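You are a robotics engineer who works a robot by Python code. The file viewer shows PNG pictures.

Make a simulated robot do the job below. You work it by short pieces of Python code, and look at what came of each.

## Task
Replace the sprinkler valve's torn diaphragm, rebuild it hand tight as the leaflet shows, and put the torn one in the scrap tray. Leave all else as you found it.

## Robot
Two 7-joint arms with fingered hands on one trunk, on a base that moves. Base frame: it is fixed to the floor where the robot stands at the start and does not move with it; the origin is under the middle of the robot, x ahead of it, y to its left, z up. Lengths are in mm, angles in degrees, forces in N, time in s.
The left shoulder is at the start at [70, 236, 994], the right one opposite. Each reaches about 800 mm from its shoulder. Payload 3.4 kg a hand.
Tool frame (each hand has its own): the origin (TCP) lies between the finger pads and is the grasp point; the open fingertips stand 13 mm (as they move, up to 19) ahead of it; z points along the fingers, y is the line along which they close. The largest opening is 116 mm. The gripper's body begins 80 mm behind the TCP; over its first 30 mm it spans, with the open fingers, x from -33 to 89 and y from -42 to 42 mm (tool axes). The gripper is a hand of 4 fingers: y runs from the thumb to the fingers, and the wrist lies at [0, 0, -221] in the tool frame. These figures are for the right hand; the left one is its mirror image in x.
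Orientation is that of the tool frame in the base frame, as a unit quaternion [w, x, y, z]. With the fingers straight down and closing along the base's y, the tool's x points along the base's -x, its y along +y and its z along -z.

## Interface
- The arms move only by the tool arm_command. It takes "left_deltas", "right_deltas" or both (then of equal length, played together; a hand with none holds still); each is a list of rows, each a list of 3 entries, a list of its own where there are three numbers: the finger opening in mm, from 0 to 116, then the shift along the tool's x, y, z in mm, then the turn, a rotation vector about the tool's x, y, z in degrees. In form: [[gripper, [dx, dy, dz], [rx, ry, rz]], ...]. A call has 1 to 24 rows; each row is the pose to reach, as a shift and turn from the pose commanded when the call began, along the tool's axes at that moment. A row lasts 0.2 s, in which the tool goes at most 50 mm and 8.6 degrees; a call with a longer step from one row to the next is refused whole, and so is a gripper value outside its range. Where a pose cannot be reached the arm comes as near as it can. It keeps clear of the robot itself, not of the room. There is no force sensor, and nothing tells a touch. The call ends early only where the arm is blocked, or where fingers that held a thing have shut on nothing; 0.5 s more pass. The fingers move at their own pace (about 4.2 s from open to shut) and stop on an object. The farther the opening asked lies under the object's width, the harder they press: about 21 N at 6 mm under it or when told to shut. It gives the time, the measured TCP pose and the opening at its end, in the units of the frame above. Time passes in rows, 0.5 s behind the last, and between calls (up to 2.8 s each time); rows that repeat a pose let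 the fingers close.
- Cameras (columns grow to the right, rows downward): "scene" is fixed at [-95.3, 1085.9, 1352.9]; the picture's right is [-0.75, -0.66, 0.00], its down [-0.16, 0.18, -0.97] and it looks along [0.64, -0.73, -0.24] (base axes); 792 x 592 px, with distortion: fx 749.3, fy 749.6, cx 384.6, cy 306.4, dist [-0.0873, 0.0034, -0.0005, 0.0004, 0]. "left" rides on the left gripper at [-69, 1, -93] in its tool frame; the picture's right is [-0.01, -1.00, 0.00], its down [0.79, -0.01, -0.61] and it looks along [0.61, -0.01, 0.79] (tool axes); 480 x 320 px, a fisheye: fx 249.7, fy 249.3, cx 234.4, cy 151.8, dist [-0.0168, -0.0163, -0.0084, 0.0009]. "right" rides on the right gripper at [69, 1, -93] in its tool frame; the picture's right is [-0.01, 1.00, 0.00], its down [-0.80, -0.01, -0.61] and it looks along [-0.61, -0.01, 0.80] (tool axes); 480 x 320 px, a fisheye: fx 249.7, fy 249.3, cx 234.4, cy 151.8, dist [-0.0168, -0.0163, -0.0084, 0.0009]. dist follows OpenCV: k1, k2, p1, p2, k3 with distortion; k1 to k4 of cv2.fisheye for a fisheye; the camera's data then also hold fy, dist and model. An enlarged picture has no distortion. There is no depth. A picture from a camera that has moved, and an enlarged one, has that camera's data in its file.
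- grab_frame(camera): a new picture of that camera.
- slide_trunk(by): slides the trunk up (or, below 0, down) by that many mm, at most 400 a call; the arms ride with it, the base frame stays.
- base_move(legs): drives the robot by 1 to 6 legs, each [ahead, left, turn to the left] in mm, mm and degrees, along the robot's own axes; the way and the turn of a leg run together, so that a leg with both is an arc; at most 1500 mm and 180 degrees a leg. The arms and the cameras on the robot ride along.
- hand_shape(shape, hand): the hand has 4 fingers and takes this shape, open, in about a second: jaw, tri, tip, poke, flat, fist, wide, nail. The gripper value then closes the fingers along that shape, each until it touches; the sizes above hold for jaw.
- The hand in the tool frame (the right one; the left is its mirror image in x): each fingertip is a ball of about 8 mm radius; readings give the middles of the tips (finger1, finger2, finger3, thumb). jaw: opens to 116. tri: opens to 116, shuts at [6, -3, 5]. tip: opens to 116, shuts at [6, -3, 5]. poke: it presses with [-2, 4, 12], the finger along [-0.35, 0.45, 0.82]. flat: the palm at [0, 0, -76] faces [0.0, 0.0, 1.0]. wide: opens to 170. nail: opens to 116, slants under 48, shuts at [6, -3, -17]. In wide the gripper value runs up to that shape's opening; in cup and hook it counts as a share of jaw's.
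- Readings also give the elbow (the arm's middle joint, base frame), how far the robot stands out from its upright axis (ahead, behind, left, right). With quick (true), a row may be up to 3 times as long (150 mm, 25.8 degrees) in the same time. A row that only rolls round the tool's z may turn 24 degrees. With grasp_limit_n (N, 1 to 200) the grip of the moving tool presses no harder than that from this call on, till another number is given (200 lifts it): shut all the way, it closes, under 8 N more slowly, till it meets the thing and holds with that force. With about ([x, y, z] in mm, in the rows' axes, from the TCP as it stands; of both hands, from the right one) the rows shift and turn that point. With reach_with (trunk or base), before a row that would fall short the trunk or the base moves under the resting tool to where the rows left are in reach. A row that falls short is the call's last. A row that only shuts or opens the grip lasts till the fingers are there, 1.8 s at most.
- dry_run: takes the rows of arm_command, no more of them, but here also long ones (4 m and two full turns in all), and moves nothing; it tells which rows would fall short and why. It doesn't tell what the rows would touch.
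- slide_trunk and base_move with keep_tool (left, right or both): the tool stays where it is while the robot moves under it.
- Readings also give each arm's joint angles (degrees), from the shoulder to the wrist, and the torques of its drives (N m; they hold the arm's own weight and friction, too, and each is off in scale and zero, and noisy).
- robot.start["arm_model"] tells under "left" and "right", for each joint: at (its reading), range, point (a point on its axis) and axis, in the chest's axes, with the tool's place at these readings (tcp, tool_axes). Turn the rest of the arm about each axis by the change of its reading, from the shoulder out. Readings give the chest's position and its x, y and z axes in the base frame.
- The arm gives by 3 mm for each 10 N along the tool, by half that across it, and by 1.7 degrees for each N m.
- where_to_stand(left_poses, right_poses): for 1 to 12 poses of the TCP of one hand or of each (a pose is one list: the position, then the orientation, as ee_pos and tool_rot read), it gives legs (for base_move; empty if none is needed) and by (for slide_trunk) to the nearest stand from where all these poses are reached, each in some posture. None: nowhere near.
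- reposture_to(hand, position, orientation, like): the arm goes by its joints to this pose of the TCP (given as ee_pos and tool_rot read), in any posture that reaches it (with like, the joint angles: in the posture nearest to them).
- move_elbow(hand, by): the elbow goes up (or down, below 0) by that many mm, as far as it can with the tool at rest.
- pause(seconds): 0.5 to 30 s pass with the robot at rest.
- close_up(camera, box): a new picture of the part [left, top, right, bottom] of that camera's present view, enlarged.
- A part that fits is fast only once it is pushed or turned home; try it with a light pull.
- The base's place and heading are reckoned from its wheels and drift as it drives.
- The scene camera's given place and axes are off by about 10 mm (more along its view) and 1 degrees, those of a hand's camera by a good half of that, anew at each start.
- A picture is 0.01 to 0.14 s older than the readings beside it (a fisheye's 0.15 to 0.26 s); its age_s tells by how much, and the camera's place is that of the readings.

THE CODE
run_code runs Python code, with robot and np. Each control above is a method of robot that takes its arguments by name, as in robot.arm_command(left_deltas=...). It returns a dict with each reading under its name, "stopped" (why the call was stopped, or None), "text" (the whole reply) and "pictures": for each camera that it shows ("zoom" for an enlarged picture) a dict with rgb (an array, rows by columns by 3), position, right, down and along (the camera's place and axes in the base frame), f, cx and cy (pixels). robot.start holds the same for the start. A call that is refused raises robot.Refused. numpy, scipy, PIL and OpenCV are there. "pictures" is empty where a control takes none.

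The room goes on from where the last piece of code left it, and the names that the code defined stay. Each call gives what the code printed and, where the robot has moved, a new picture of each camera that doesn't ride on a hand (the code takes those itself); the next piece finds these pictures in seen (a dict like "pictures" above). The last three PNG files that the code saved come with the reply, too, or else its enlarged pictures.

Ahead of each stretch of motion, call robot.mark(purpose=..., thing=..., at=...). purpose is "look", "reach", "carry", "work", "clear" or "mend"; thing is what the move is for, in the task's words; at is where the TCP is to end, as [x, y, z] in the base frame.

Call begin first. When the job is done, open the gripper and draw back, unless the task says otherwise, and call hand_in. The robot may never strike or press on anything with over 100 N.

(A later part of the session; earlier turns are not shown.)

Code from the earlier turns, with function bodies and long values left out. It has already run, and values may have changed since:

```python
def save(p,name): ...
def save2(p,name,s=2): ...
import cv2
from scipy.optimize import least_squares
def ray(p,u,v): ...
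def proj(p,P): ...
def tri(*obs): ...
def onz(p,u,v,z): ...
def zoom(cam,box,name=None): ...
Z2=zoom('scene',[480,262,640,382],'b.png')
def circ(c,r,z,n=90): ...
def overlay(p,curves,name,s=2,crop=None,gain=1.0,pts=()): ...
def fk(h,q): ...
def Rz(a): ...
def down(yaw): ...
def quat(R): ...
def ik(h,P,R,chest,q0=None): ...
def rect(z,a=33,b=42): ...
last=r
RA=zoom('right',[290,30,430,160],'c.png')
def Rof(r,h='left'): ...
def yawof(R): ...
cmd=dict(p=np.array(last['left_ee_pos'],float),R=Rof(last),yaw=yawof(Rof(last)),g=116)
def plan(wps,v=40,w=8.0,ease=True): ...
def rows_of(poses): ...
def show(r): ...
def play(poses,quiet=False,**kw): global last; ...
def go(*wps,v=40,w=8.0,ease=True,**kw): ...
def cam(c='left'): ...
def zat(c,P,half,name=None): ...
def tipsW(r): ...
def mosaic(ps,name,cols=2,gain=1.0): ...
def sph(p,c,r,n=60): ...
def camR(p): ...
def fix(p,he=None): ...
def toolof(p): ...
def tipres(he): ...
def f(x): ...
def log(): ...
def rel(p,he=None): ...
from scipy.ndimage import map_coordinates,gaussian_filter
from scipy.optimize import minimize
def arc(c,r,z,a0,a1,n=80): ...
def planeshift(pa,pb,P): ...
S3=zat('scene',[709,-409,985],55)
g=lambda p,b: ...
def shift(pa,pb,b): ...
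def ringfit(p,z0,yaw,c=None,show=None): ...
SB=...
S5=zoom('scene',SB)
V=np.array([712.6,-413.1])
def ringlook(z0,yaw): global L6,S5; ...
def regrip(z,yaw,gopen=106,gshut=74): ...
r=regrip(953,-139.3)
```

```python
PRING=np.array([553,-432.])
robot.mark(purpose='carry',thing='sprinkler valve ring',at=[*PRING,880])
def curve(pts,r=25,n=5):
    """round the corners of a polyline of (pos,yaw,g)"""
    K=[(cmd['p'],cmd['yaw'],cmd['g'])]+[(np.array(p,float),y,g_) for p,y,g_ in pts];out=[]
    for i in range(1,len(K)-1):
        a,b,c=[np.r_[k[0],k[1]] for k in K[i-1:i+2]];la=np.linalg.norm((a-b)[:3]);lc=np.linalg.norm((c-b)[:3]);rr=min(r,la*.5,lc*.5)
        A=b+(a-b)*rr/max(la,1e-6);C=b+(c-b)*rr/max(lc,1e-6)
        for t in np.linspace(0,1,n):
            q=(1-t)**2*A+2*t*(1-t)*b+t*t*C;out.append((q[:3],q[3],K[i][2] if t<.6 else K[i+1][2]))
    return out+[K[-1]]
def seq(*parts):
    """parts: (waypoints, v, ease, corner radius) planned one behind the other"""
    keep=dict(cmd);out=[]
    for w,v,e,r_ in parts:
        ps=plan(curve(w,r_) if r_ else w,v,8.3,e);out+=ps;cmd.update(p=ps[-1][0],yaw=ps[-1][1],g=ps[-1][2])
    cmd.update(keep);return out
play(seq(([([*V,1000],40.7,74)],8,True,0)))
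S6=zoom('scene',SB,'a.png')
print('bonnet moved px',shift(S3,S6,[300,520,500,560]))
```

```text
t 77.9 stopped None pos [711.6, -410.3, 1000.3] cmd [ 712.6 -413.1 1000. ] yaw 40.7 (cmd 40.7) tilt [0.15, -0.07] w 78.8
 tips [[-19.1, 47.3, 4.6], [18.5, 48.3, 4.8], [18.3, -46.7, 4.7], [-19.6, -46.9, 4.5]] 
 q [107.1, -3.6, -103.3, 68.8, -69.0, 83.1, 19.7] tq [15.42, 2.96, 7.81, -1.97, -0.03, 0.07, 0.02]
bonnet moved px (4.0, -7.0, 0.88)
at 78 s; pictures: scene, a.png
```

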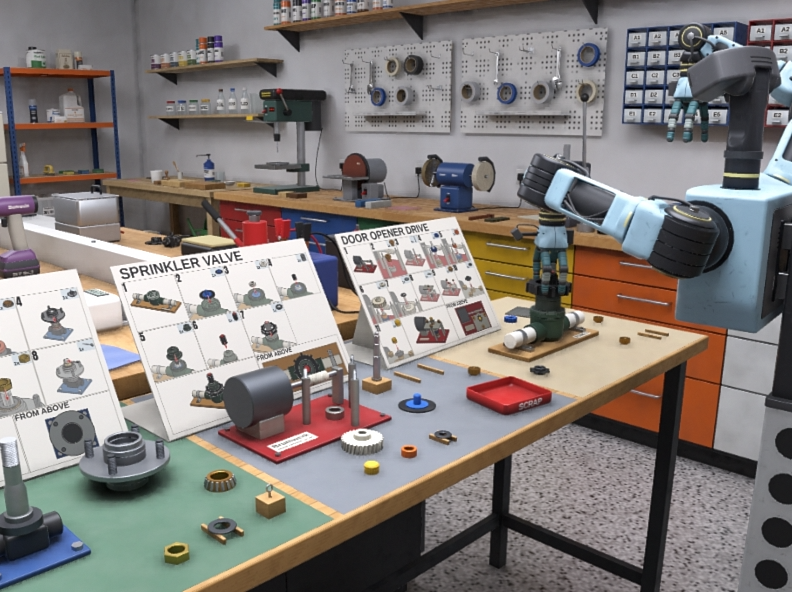

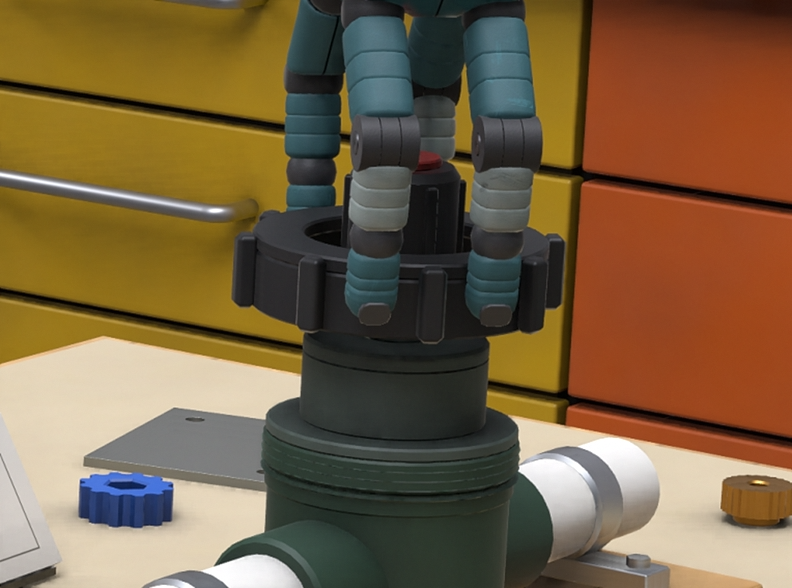

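```python
VS=np.array([709.4,-409.0])
for z in (856,858,860,862):
    print(z,(onz(Z2,41.5,439.5,z)+onz(Z2,584.5,355,z))/2)
play(seq(([([*V,1080],40.7,74),([*PRING,1080],40.7,74),([*PRING,884],40.7,74)],32,True,24)))
S7=zat('scene',[550,-428,885],55,'a.png');L7=rel(zoom('left',[110,20,360,270]));save2(L7,'b.png');print(ringfit(L7,888,40.7,c=PRING))
```

```text
856 [ 718.  -425.4  856. ]
858 [ 714.8 -419.3  858. ]
860 [ 711.5 -413.2  860. ]
862 [ 708.2 -407.1  862. ]
t 81.5 stopped None pos [552.4, -430.1, 884.2] cmd [ 553. -432.  884.] yaw 40.6 (cmd 40.7) tilt [0.11, 0.04] w 78.8
 tips [[-19.1, 47.3, 4.6], [18.5, 48.3, 4.8], [18.3, -46.7, 4.7], [-19.6, -46.9, 4.5]] 
 q [106.3, -7.8, -113.1, 99.6, -77.0, 63.1, 51.5] tq [11.37, 2.38, 7.83, -1.46, -0.08, -0.12, 0.03]
[552.69, -431.29, 888.4, 40.3]
at 81 s; pictures: scene, a.png, b.png
```

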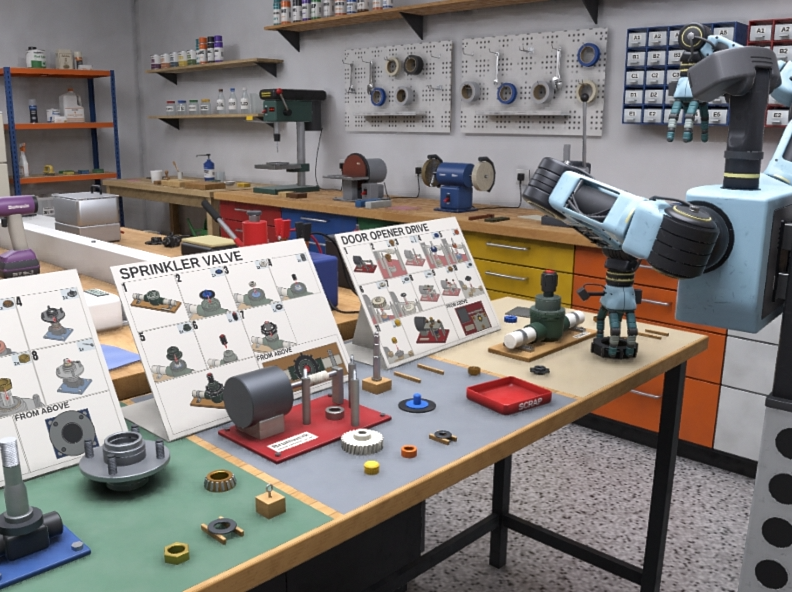

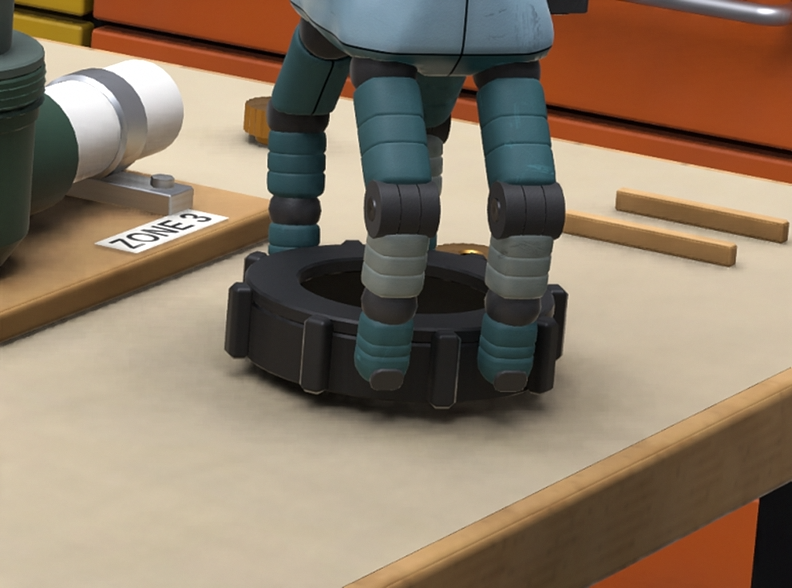

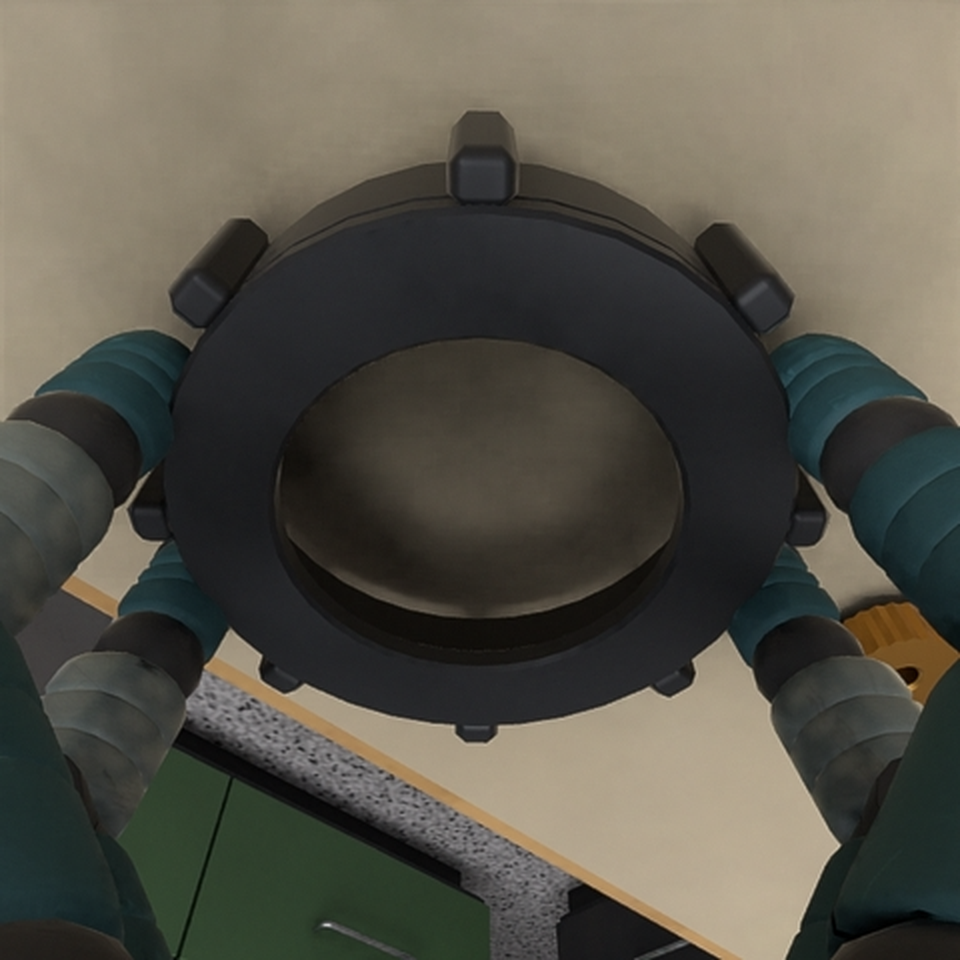

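```python
play([(np.r_[PRING,880.5],40.7,74),(np.r_[PRING,878.3],40.7,74)]);S8=zat('scene',[550,-428,885],55);print('sank px',shift(S7,S8,[295,310,340,400]))
robot.mark(purpose='clear',thing='sprinkler valve ring',at=[*PRING,930])
play([(np.r_[PRING,878.3],40.7,96)],quiet=True)
S9=zat('scene',[550,-428,885],55);print('sank px',shift(S7,S9,[295,310,340,400]))
L7=rel(zoom('left',[110,20,360,270]));RINGP=ringfit(L7,883,40.7,c=PRING);print(RINGP)
robot.mark(purpose='reach',thing='sprinkler valve bonnet',at=[*V,963])
play(seq(([([*PRING,920],40.7,96),([*PRING+[20,0],1072],40.7,96),([*V,1072],40.7,72),([*V,963],40.7,72)],34,True,24)))
L8=rel(zoom('left',[110,20,360,270]));overlay(L8,[circ(V,29,972),circ(V,39,943)],'a.png',gain=1.5)
S10=zoom('scene',SB,'b.png')
```

```text
t 82.1 stopped None pos [553.9, -430.2, 878.6] cmd [ 553.  -432.   878.3] yaw 40.6 (cmd 40.7) tilt [0.11, 0.04] w 78.4
 tips [[-19.1, 47.3, 4.6], [18.5, 48.3, 4.8], [18.3, -46.7, 4.7], [-19.6, -46.9, 4.5]] 
 q [105.7, -8.3, -113.6, 99.2, -77.5, 62.6, 51.7] tq [10.39, 1.53, 7.7, -1.6, 0.06, -0.19, 0.03]
sank px (0.25, 7.75, 0.68)
sank px (2.0, 8.0, 0.68)
[552.93, -431.21, 883.42, 40.42]
t 86.5 stopped None pos [709.9, -411.4, 963.0] cmd [ 712.6 -413.1  963. ] yaw 40.6 (cmd 40.7) tilt [0.11, 0.04] w 71.9
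 tips [[-18.7, 44.6, 4.6], [19.1, 43.5, 4.9], [19.0, -43.9, 4.4], [-19.0, -43.7, 4.6]] 
 q [104.5, -4.2, -106.5, 70.0, -70.3, 78.9, 20.6] tq [14.08, 2.42, 7.31, -1.66, -0.07, -0.17, 0.04]
at 86 s; pictures: scene, a.png, b.png
```

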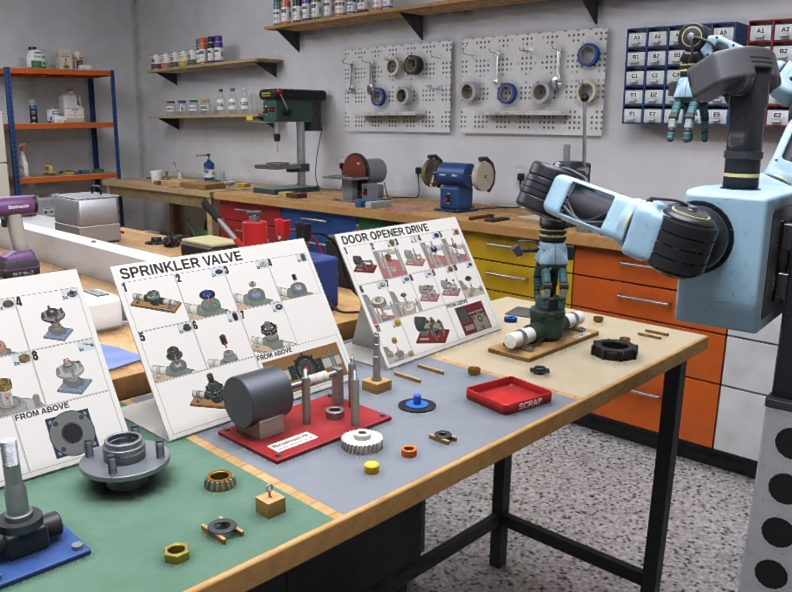

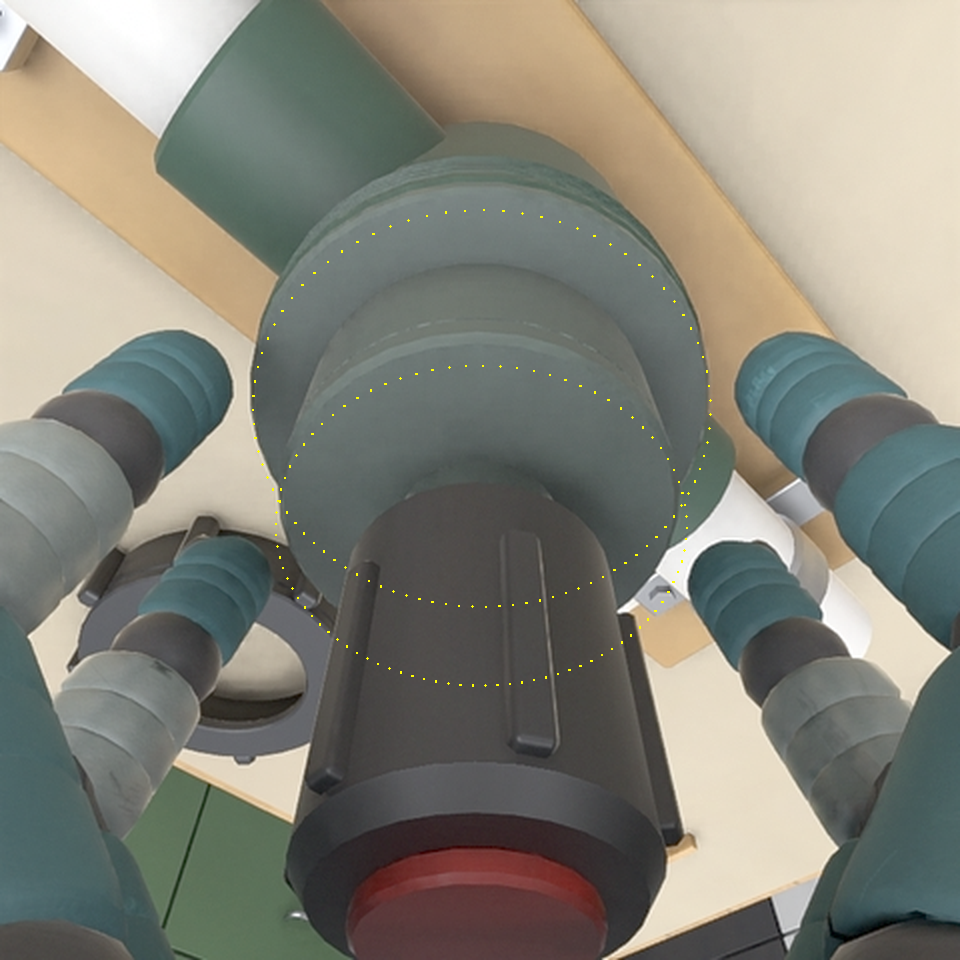

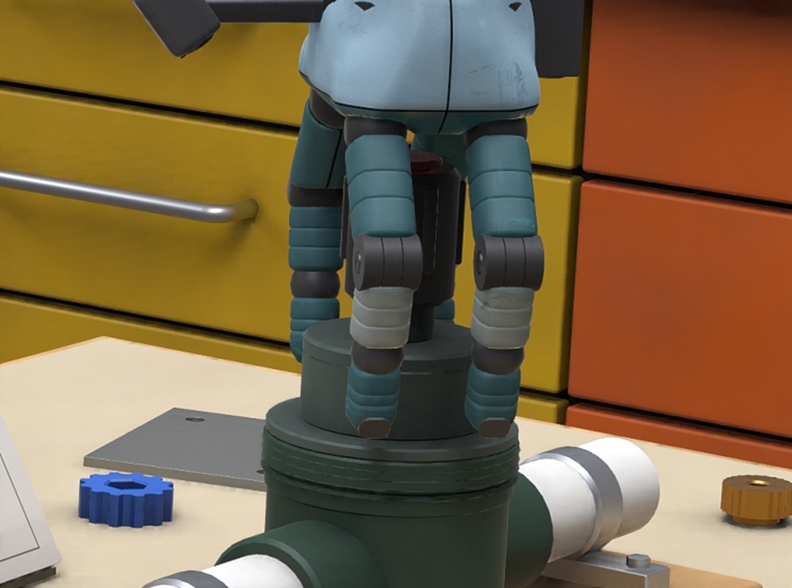

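```python
mosaic([S7['rgb'][200:450,200:600],S8['rgb'][200:450,200:600],S9['rgb'][200:450,200:600]],'a.png',cols=3,gain=1.5)
overlay(S6,[circ(VS,39,939),circ(VS,29,939),circ(VS,39.5,935),circ(VS,29,969),circ(VS,11,1029.8)],'b.png',s=3,crop=[230,130,560,560],gain=1.6)
print(shift(S7,S8,[330,20,520,70]))
```

```text
(-0.5, 17.25, 1.0)
at 86 s; pictures: a.png, b.png
```

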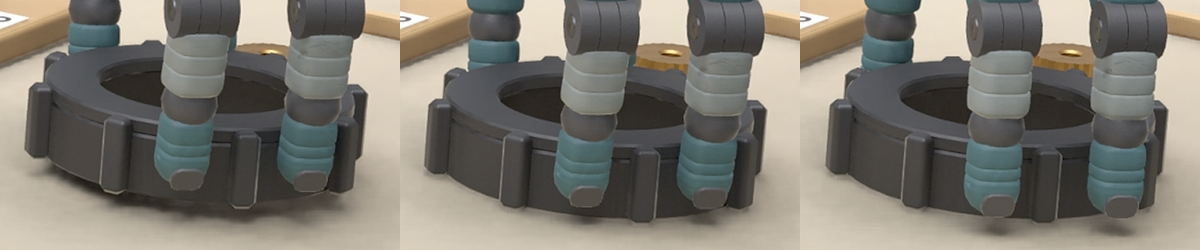

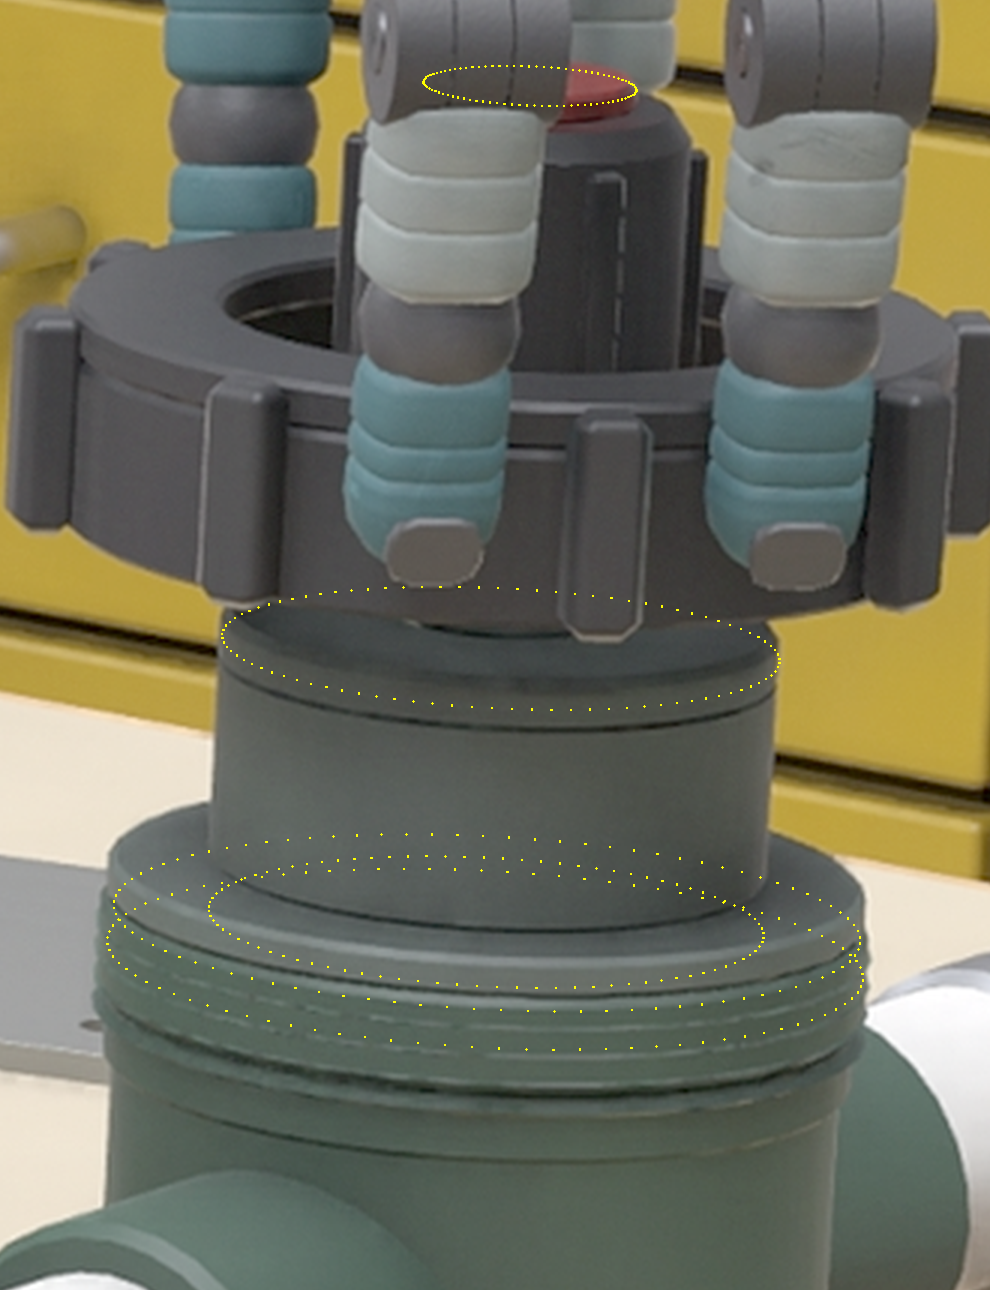

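```python
ZT=861.6
L8=rel(zoom('left',[110,20,360,270]));overlay(L8,[circ(V,28,972.2),circ(V,29,944.5),circ(V,39.3,944.5),circ(V,11,1029.4)],'a.png',gain=1.5)
S11=zoom('scene',SB);print(shift(S10,S11,[330,20,520,100]))
```

```text
(0.0, 0.0, 1.0)
at 86 s; pictures: a.png
```

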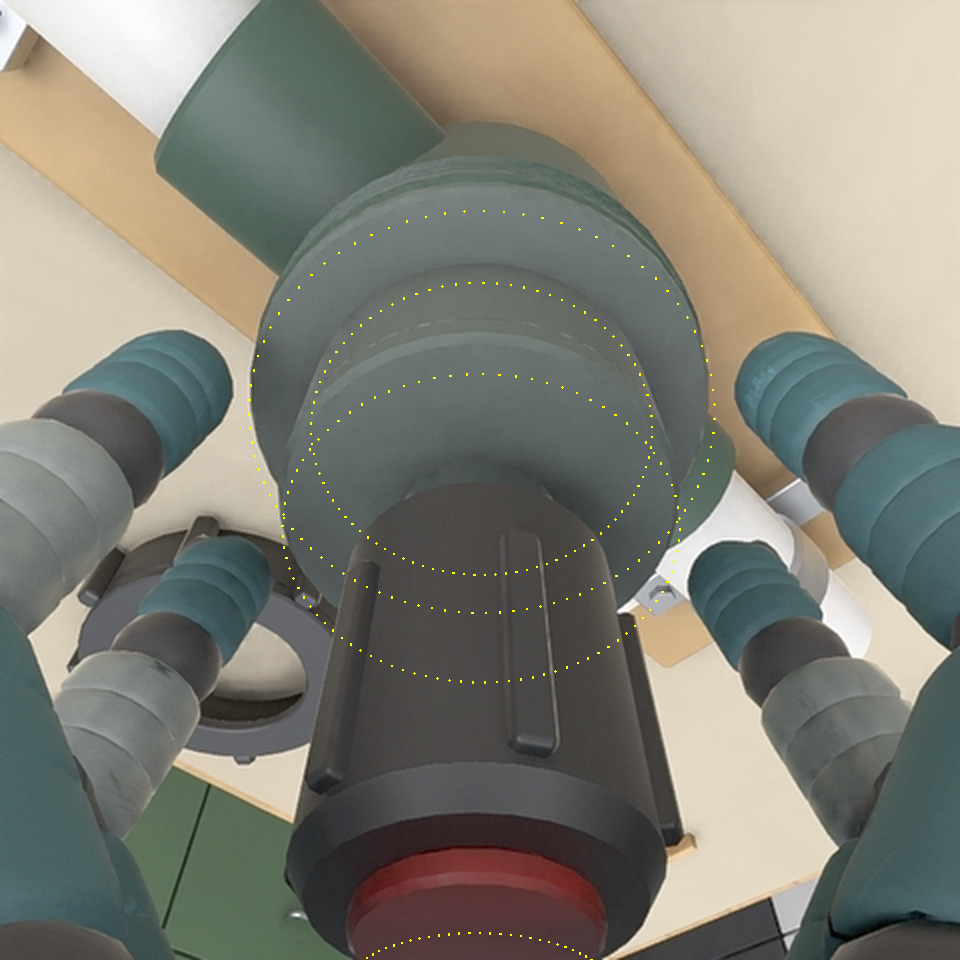

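```python
print(last['text']);log()
RB=zoom('right',[290,30,430,160]);print(shift(RA,RB,[40,150,100,205]),shift(RA,RB,[355,280,440,390]),RB['f'])
print('hand',shift(S5,S11,[330,40,520,125]))
m=cv2.matchTemplate(g(S11,[200,0,700,200]),g(S5,[330,40,520,135]),cv2.TM_CCOEFF_NORMED);l=cv2.minMaxLoc(m);print(l[3][0]-130,l[3][1]-40,l[1])
print('bonnet',shift(S6,S11,[262,395,330,450]))
mosaic([S5['rgb'][:,100:650],S11['rgb'][:,100:650]],'a.png',gain=1.4)
```

```text
t: 86.5
left_ee_pos: [709.9, -411.4, 963.0]
left_tool_rot: [0.001, -0.347, 0.938, 0.0]
left_gripper_width: 71.9
left_shape: jaw
left_fingertips: [[-18.7, 44.6, 4.6], [19.1, 43.5, 4.9], [19.0, -43.9, 4.4], [-19.0, -43.7, 4.6]]
left_joint angles: [104.5, -4.2, -106.5, 70.0, -70.3, 78.9, 20.6]
left_joint torques: [14.08, 2.42, 7.31, -1.66, -0.07, -0.17, 0.04]
left_elbow: [577.4, -138.5, 1232.9]
right_ee_pos: [528.3, -708.1, 1329.8]
right_tool_rot: [0.001, -0.001, 1.0, 0.0]
right_gripper_width: 115.7
right_shape: jaw
right_fingertips: [[18.5, 65.9, 5.7], [-19.0, 65.5, 4.6], [-18.4, -66.9, 4.9], [18.9, -65.2, 5.2]]
right_joint angles: [20.9, 146.6, 5.6, 88.1, -31.8, 115.3, 94.0]
right_joint torques: [2.72, 4.6, 2.59, -3.88, 0.06, 0.15, -0.12]
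right_elbow: [260.0, -713.1, 1398.8]
left joints allow a turn about the tool's z of: [190.0, -160.0]
trunk travel left (down, up): [-681.0, 259.0]
robot x, y, heading: [244.4, -330.2, 0.1]
stands out: [543.0, 263.0, 291.0, 458.0]
chest position: [247.1, -328.9, 1174.9]
chest axes: [[1.0, 0.0031, -0.002], [-0.0031, 1.0, 0.0015], [0.002, -0.0015, 1.0]]
err [-2.7, 1.7, 0.0, 0.04, -0.11, -0.1, -3.39, 0.64, 0.48, 0.07, -0.07, 0.15]
(1.0, -1.0, 0.98) (1.25, -0.75, 1.0) 491.6
hand (9.0, -15.0, 0.92)
9 -20 0.9962297081947327
bonnet (0.0, 0.0, 0.99)
at 86 s; pictures: a.png
```

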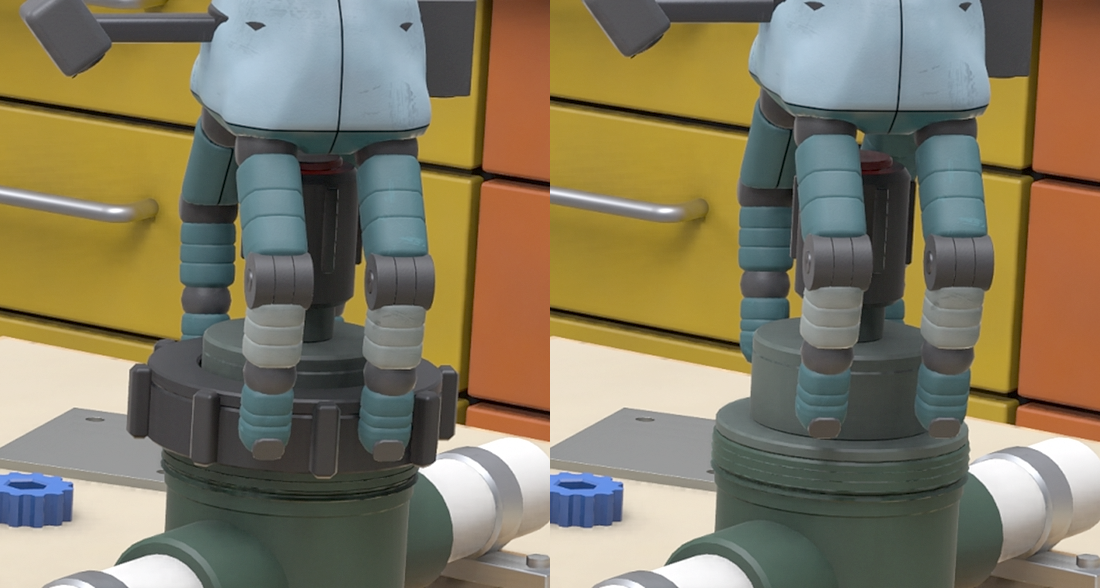

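```python
def grads(p,sg):
    a=np.log(np.asarray(p['rgb']).astype(float)+15);a=gaussian_filter(a,(sg,sg,0));return np.gradient(a,axis=1),np.gradient(a,axis=0)
def escore(p,G,C):
    q=proj(p,C);t=np.gradient(q,axis=0);t/=np.linalg.norm(t,axis=1)[:,None]+1e-9
    v=np.stack([map_coordinates(G[0][...,k],q.T[::-1],order=1)*t[:,1]-map_coordinates(G[1][...,k],q.T[::-1],order=1)*t[:,0] for k in range(3)],1)
    return np.sqrt(np.linalg.norm(v,axis=1)).sum()
def efit(p,curves,rng=4,dz=False,sg=1.3):
    G=grads(p,sg*1.5);F=lambda d,G:sum(escore(p,G,c+d) for c in curves)
    gs=np.arange(-rng,rng+.01,.5);zs=np.arange(-3,3.1,1) if dz else [0]
    d=max(([a,b,c] for a in gs for b in gs for c in zs),key=lambda d:F(np.array(d),G));G=grads(p,sg)
    n=3 if dz else 2;x0=np.array(d[:n],float)
    s=minimize(lambda x:-F(np.r_[x,0][:3],G),x0,method='Nelder-Mead',options=dict(initial_simplex=np.r_[[x0],x0+.3*np.eye(n)],xatol=.01))
    return np.r_[s.x,0][:3]
cs=[arc(V,39.4,944.2,40.7-100,40.7+100),arc(V,29,944.5,40.7-50,40.7+50)]
d=efit(L8,cs,rng=5);print(np.round(d,2).tolist());overlay(L8,[c+d for c in cs]+[circ(V,28,972.2)+d,circ(V,11,1029.4)+d],'a.png',gain=1.5)
```

```text
[2.79, 1.85, 0.0]
at 86 s; pictures: a.png
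```

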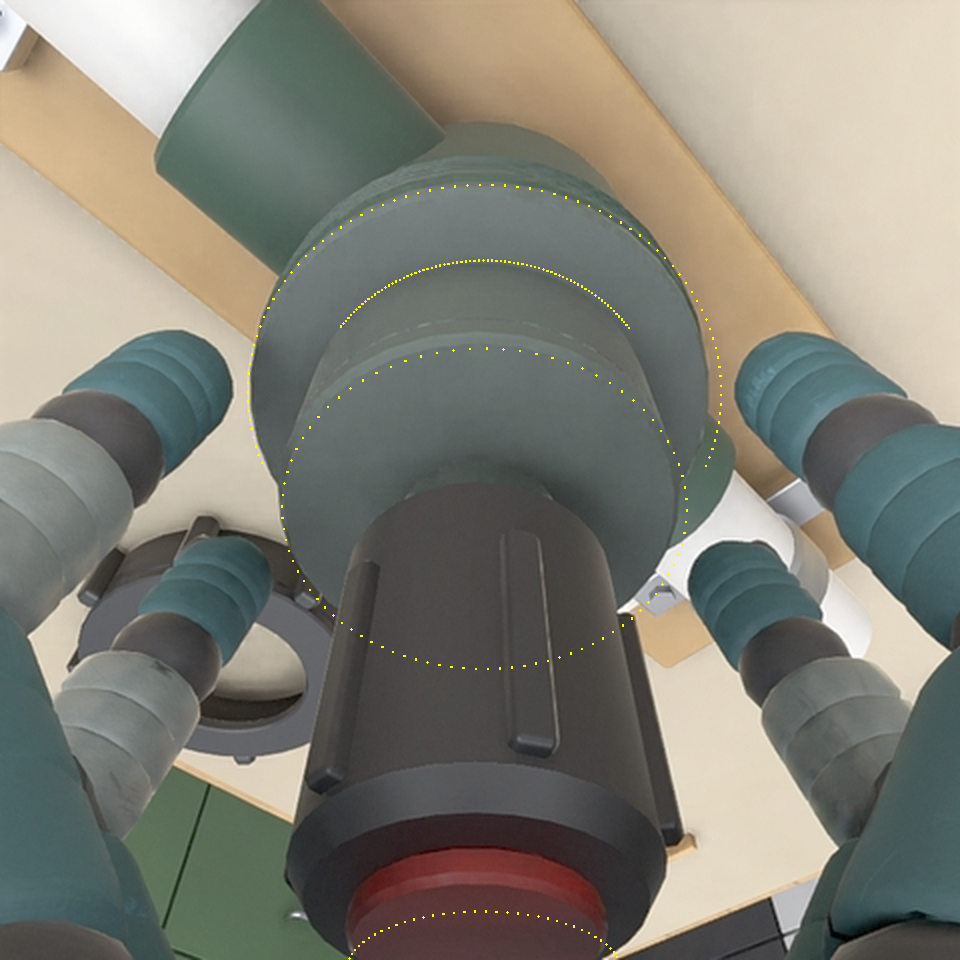

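```python
L8b=rel(zoom('left',[150,170,320,320]))
d=efit(L8b,[circ(V,11,1029.2)+[2,2,0]],rng=4,dz=True);print(np.round(d+[2,2,0],2).tolist());d=d+[2,2,0]
overlay(L8b,[circ(V,11,1029.2)+d,circ(V,17,1024)+d],'a.png',gain=1.5)
for uv in [(251,390),(708,390),(480,186),(400,200),(600,218),(300,270),(680,298)]:
    print(uv,onz(L8,uv[0]/2-.5,uv[1]/2-.5,944)[:2]-V)
def cfit(P):
    P=np.array(P)[:,:2];s=least_squares(lambda x:np.linalg.norm(P-x[:2],axis=1)-x[2],[*P.mean(0),10]);return np.round(s.x,2)
for z in (944,942,940):print(z,(cfit([onz(L8,u/2-.5,v/2-.5,z) for u,v in [(251,390),(708,390),(480,186),(400,200),(600,218),(300,270),(680,298)]])-[*V,0]).round(2).tolist())
```

```text
[3.74, 3.18, -1.83]
(251, 390) [-16.6  35.6]
(708, 390) [ 32.5 -20.7]
(480, 186) [31.9 28.1]
(400, 200) [23.2 35.3]
(600, 218) [39.9 12.4]
(300, 270) [ 5.5 40.5]
(680, 298) [39.6 -5.3]
944 [3.13, 3.19, 37.78]
942 [2.23, 2.43, 38.45]
940 [1.34, 1.67, 39.13]
at 86 s; pictures: a.png
```

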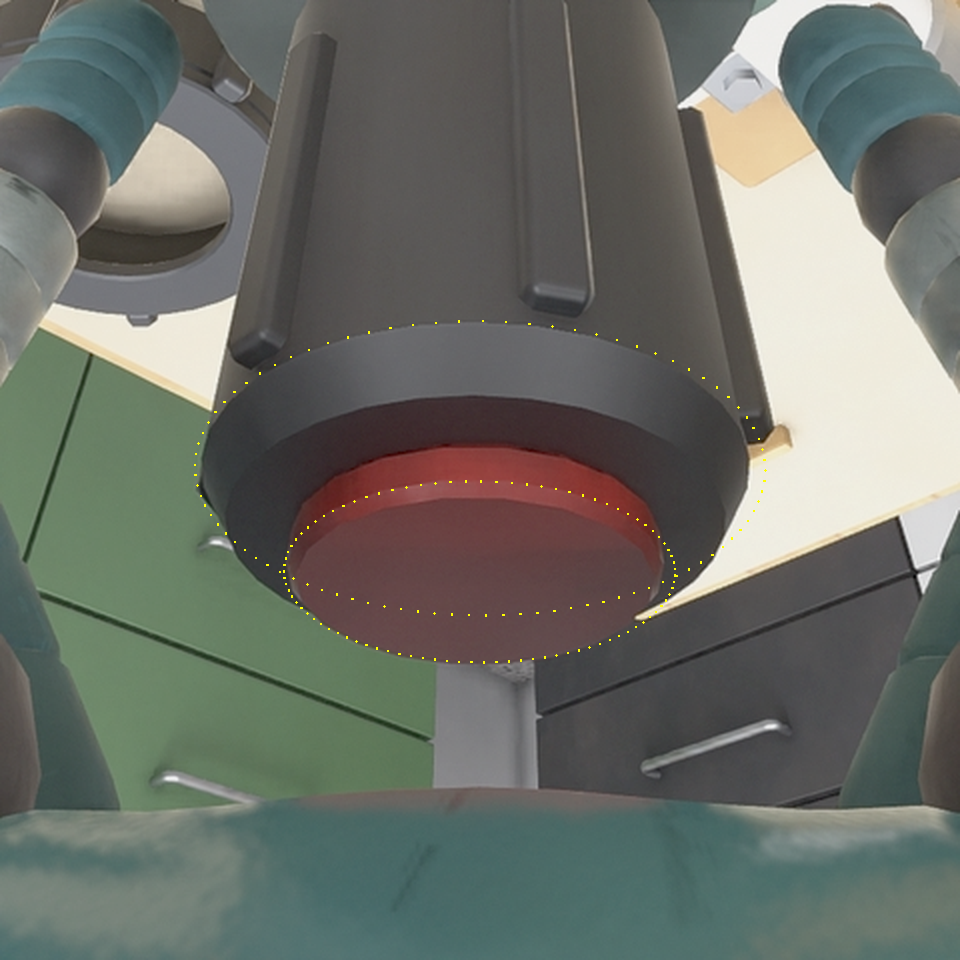

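```python
VB=V+[2.3,2.3]
play([(np.r_[VB,962.5],40.7,56),(np.r_[VB,962.5],40.7,38)])
S12=zoom('scene',SB);print('hand',shift(S11,S12,[330,20,520,100]),'bonnet',shift(S6,S12,[262,395,330,450]))
L9=rel(zoom('left',[110,20,360,270]))
assert 40<last['left_gripper_width']<50
robot.mark(purpose='carry',thing='sprinkler valve bonnet',at=[565,-300,890])
play(seq(([([*VB,980],40.7,38)],4,True,0)))
S13=zoom('scene',SB,'a.png');L10=rel(zoom('left',[110,20,360,270]));mosaic([L9,L10],'b.png',gain=1.4)
```

```text
t 87.8 stopped None pos [712.5, -409.7, 962.9] cmd [ 714.9 -410.8  962.5] yaw 40.6 (cmd 40.7) tilt [0.11, 0.04] w 40.9
 tips [[-19.8, 26.4, 4.2], [18.4, 29.0, 4.8], [19.2, -29.4, 4.1], [-18.5, -27.1, 3.8]] 
 q [104.3, -4.0, -106.6, 69.5, -70.4, 78.9, 20.0] tq [15.44, 2.49, 7.91, -1.77, -0.02, -0.1, 0.02]
hand (-14.5, 3.5, 1.0) bonnet (-1.0, -0.75, 0.99)
t 89.4 stopped None pos [713.6, -409.2, 980.6] cmd [ 714.9 -410.8  980. ] yaw 40.6 (cmd 40.7) tilt [0.11, 0.04] w 41.2
 tips [[-19.8, 26.4, 4.2], [19.1, 28.4, 4.1], [19.2, -29.4, 4.1], [-18.5, -27.1, 3.8]] 
 q [105.9, -3.5, -105.3, 69.5, -69.4, 80.7, 19.8] tq [15.97, 1.96, 8.33, -2.4, 0.01, 0.08, -0.02]
at 89 s; pictures: scene, a.png, b.png
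```

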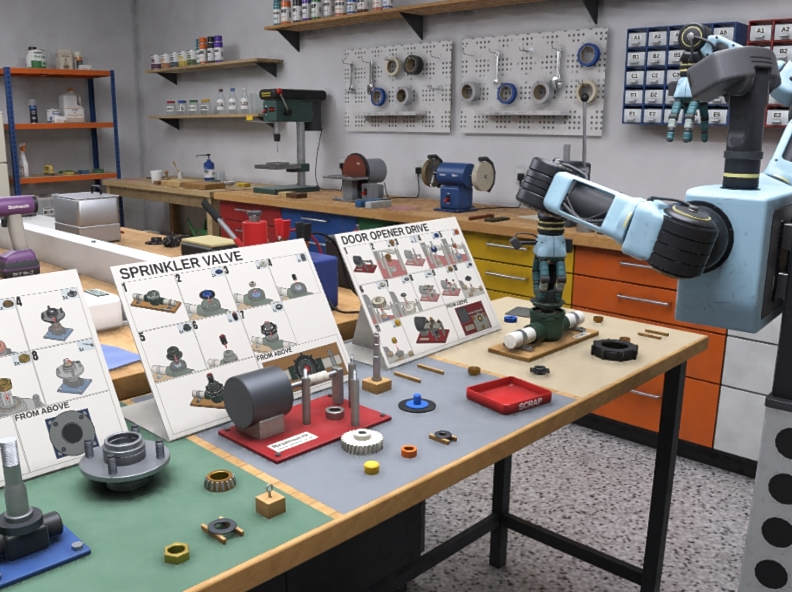

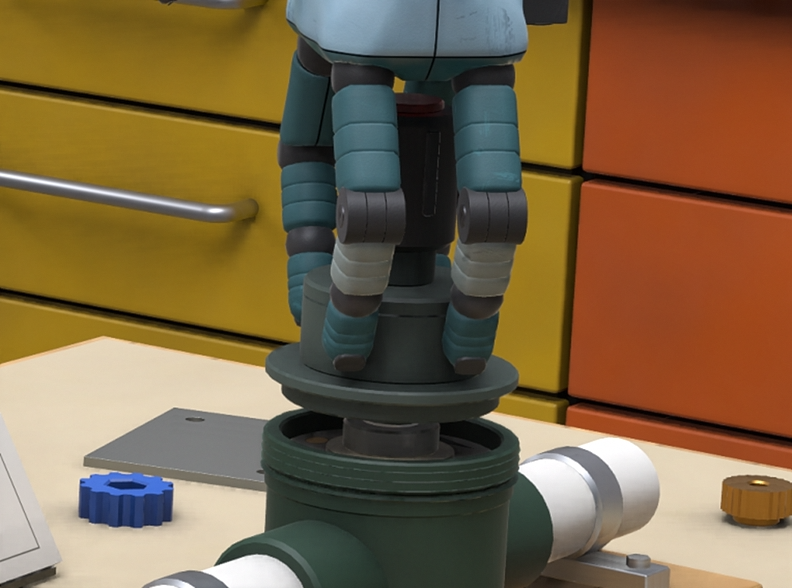

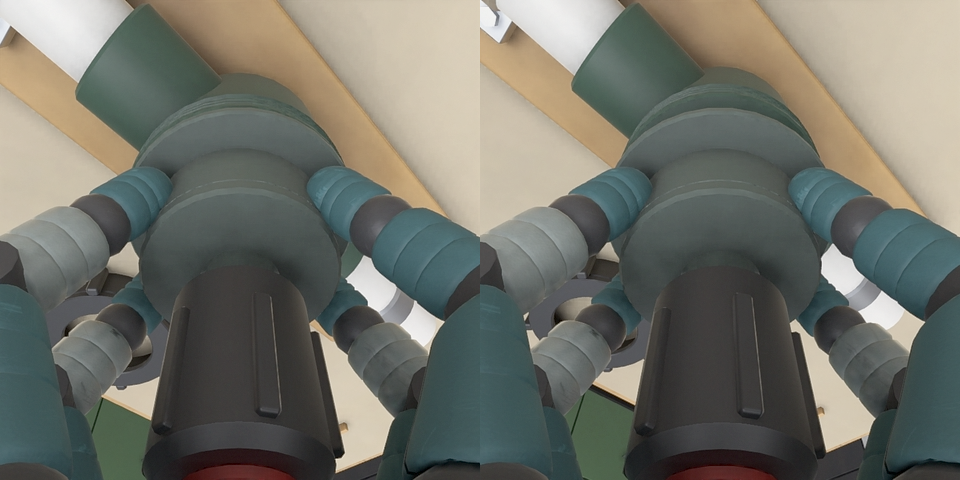

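```python
SV=[517,281,579,327]
S13z=zoom('scene',SV)
play(seq(([([*VB,1018],40.7,38)],9,True,0)))
S14=zoom('scene',SB);S14z=zoom('scene',SV);overlay(S14z,[],'a.png',gain=1.7)
overlay(S13z,[circ(VS,39.5,945+17.5),circ(VS,33.5,935+17.5),circ(VS,34.5,940.7)],'b.png',gain=1.7)
```

```text
t 91.0 stopped None pos [714.2, -409.0, 1019.2] cmd [ 714.9 -410.8 1018. ] yaw 40.6 (cmd 40.7) tilt [0.11, 0.04] w 41.1
 tips [[-19.8, 26.4, 4.2], [19.1, 28.4, 4.1], [19.2, -29.4, 4.1], [-18.5, -27.1, 3.8]] 
 q [109.1, -3.5, -102.5, 68.0, -67.4, 84.8, 18.9] tq [15.63, 2.18, 8.1, -2.35, 0.05, 0.04, -0.02]
at 91 s; pictures: scene, a.png, b.png
```

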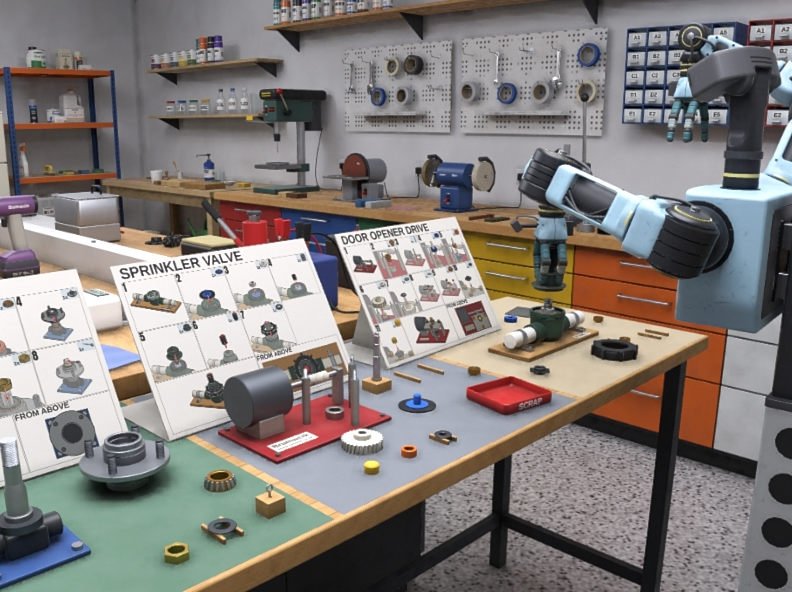

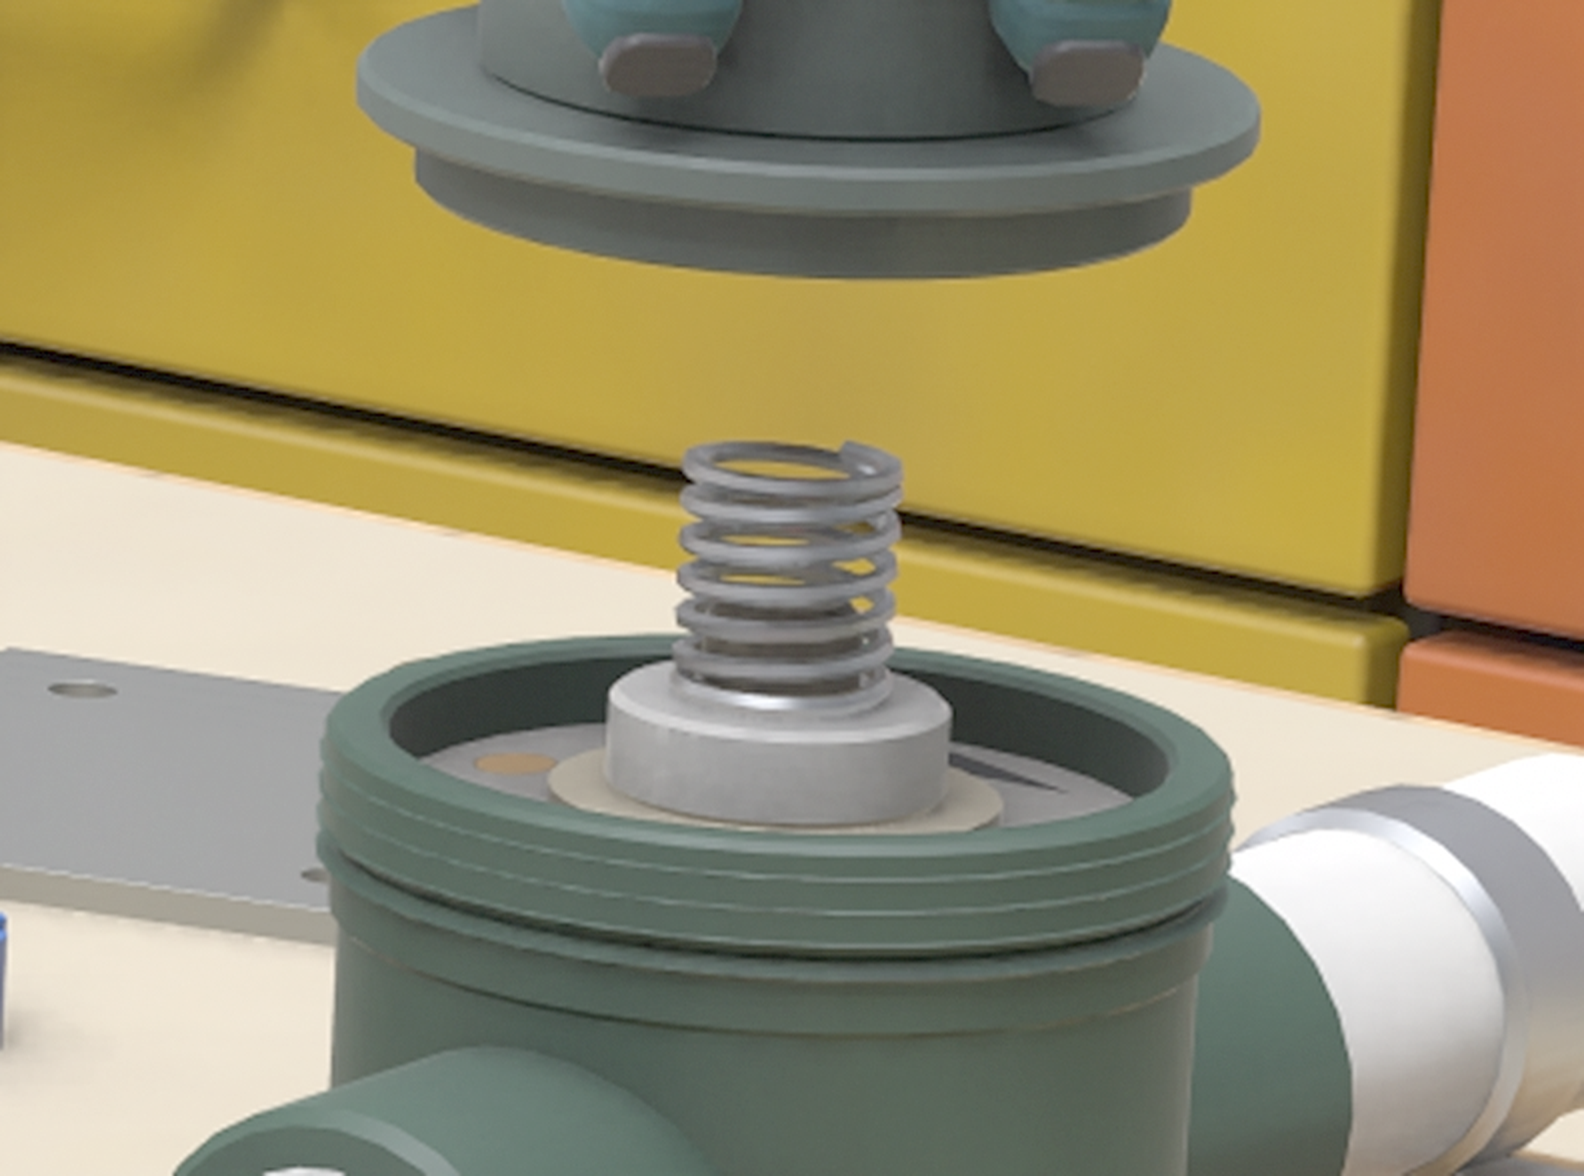

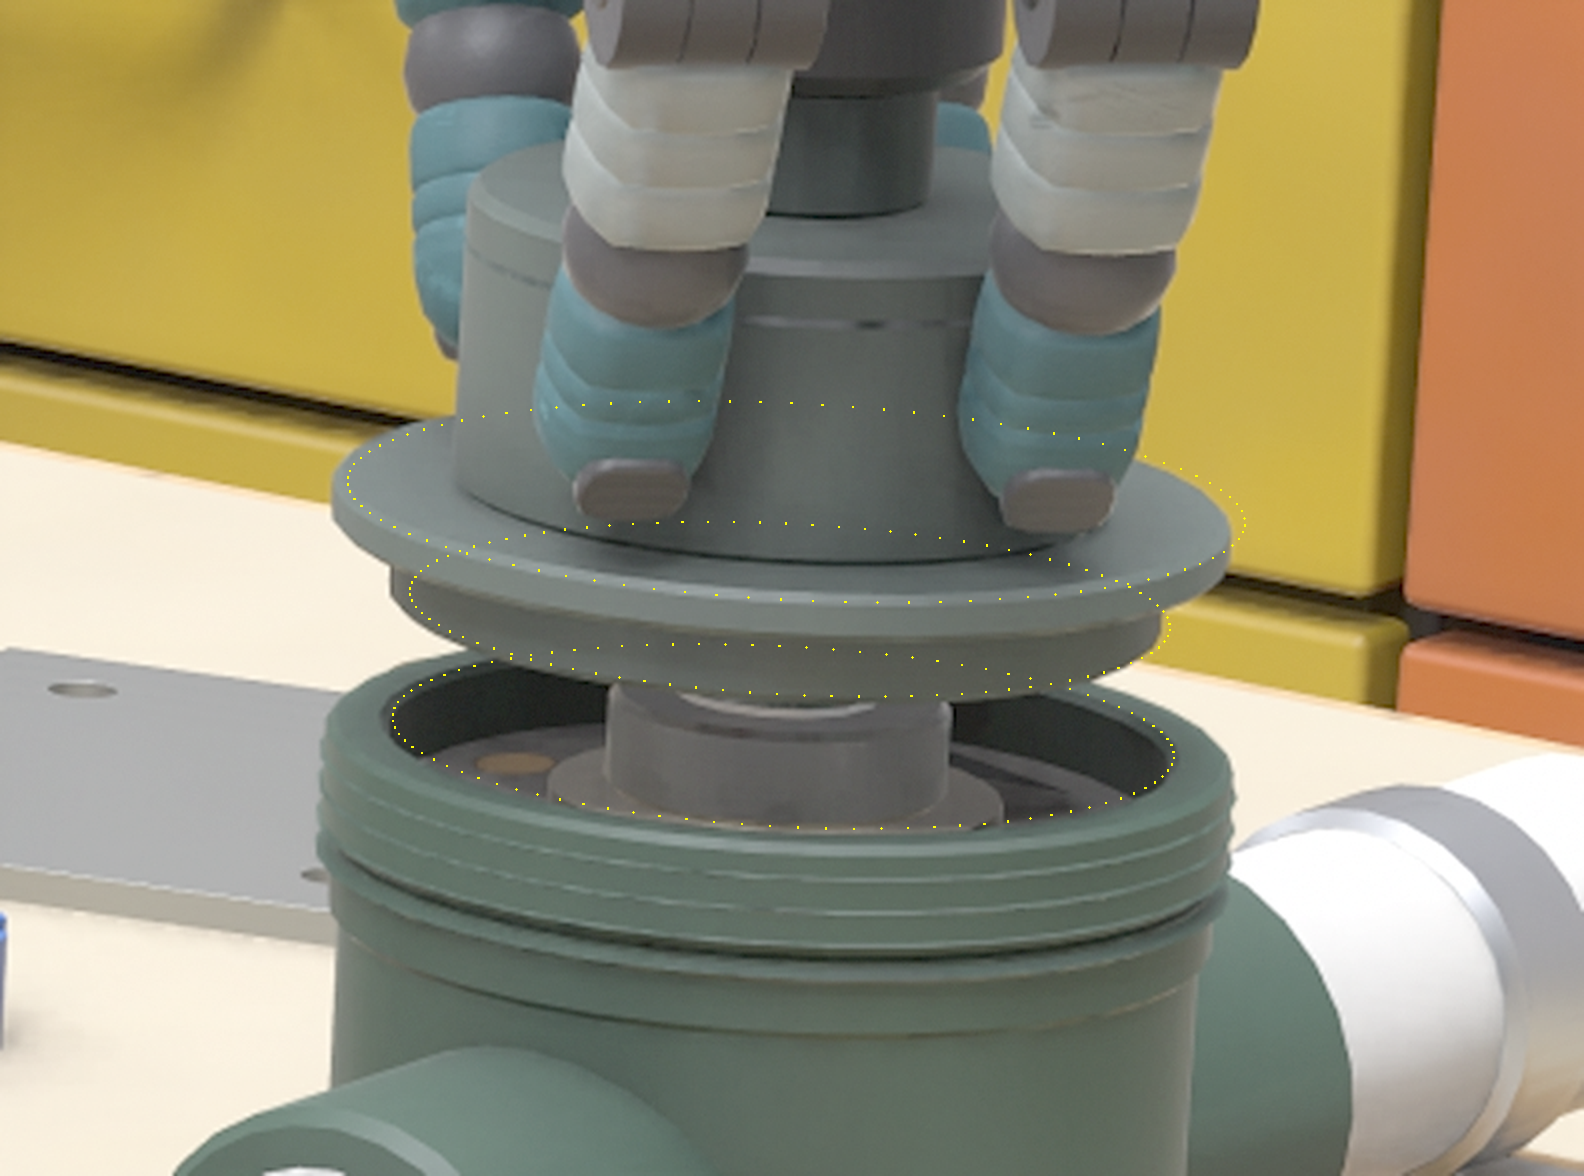

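```python
PB=np.array([565,-297.])
play(seq(([([*VB,1022],40.7,38),([*PB,1022],40.7,38),([*PB,894],40.7,38)],28,True,50),([([*PB,889.3],40.7,38)],2.5,False,0)))
S15=zat('scene',[562,-293,905],55,'a.png');L11=rel(zoom('left',[110,20,360,270]));mosaic([L10,L11],'b.png',gain=1.4)
```

```text
t 94.4 stopped None pos [565.6, -294.9, 890.2] cmd [ 565.  -297.   889.3] yaw 40.6 (cmd 40.7) tilt [0.11, 0.04] w 41.1
 tips [[-19.8, 26.4, 4.2], [19.1, 28.4, 4.1], [19.2, -29.4, 4.1], [-18.5, -27.1, 3.8]] 
 q [107.4, 20.7, -116.5, 123.1, -86.9, 64.5, 48.5] tq [11.45, -0.01, 7.76, -0.93, -0.1, -0.12, 0.0]
at 94 s; pictures: scene, a.png, b.png
```

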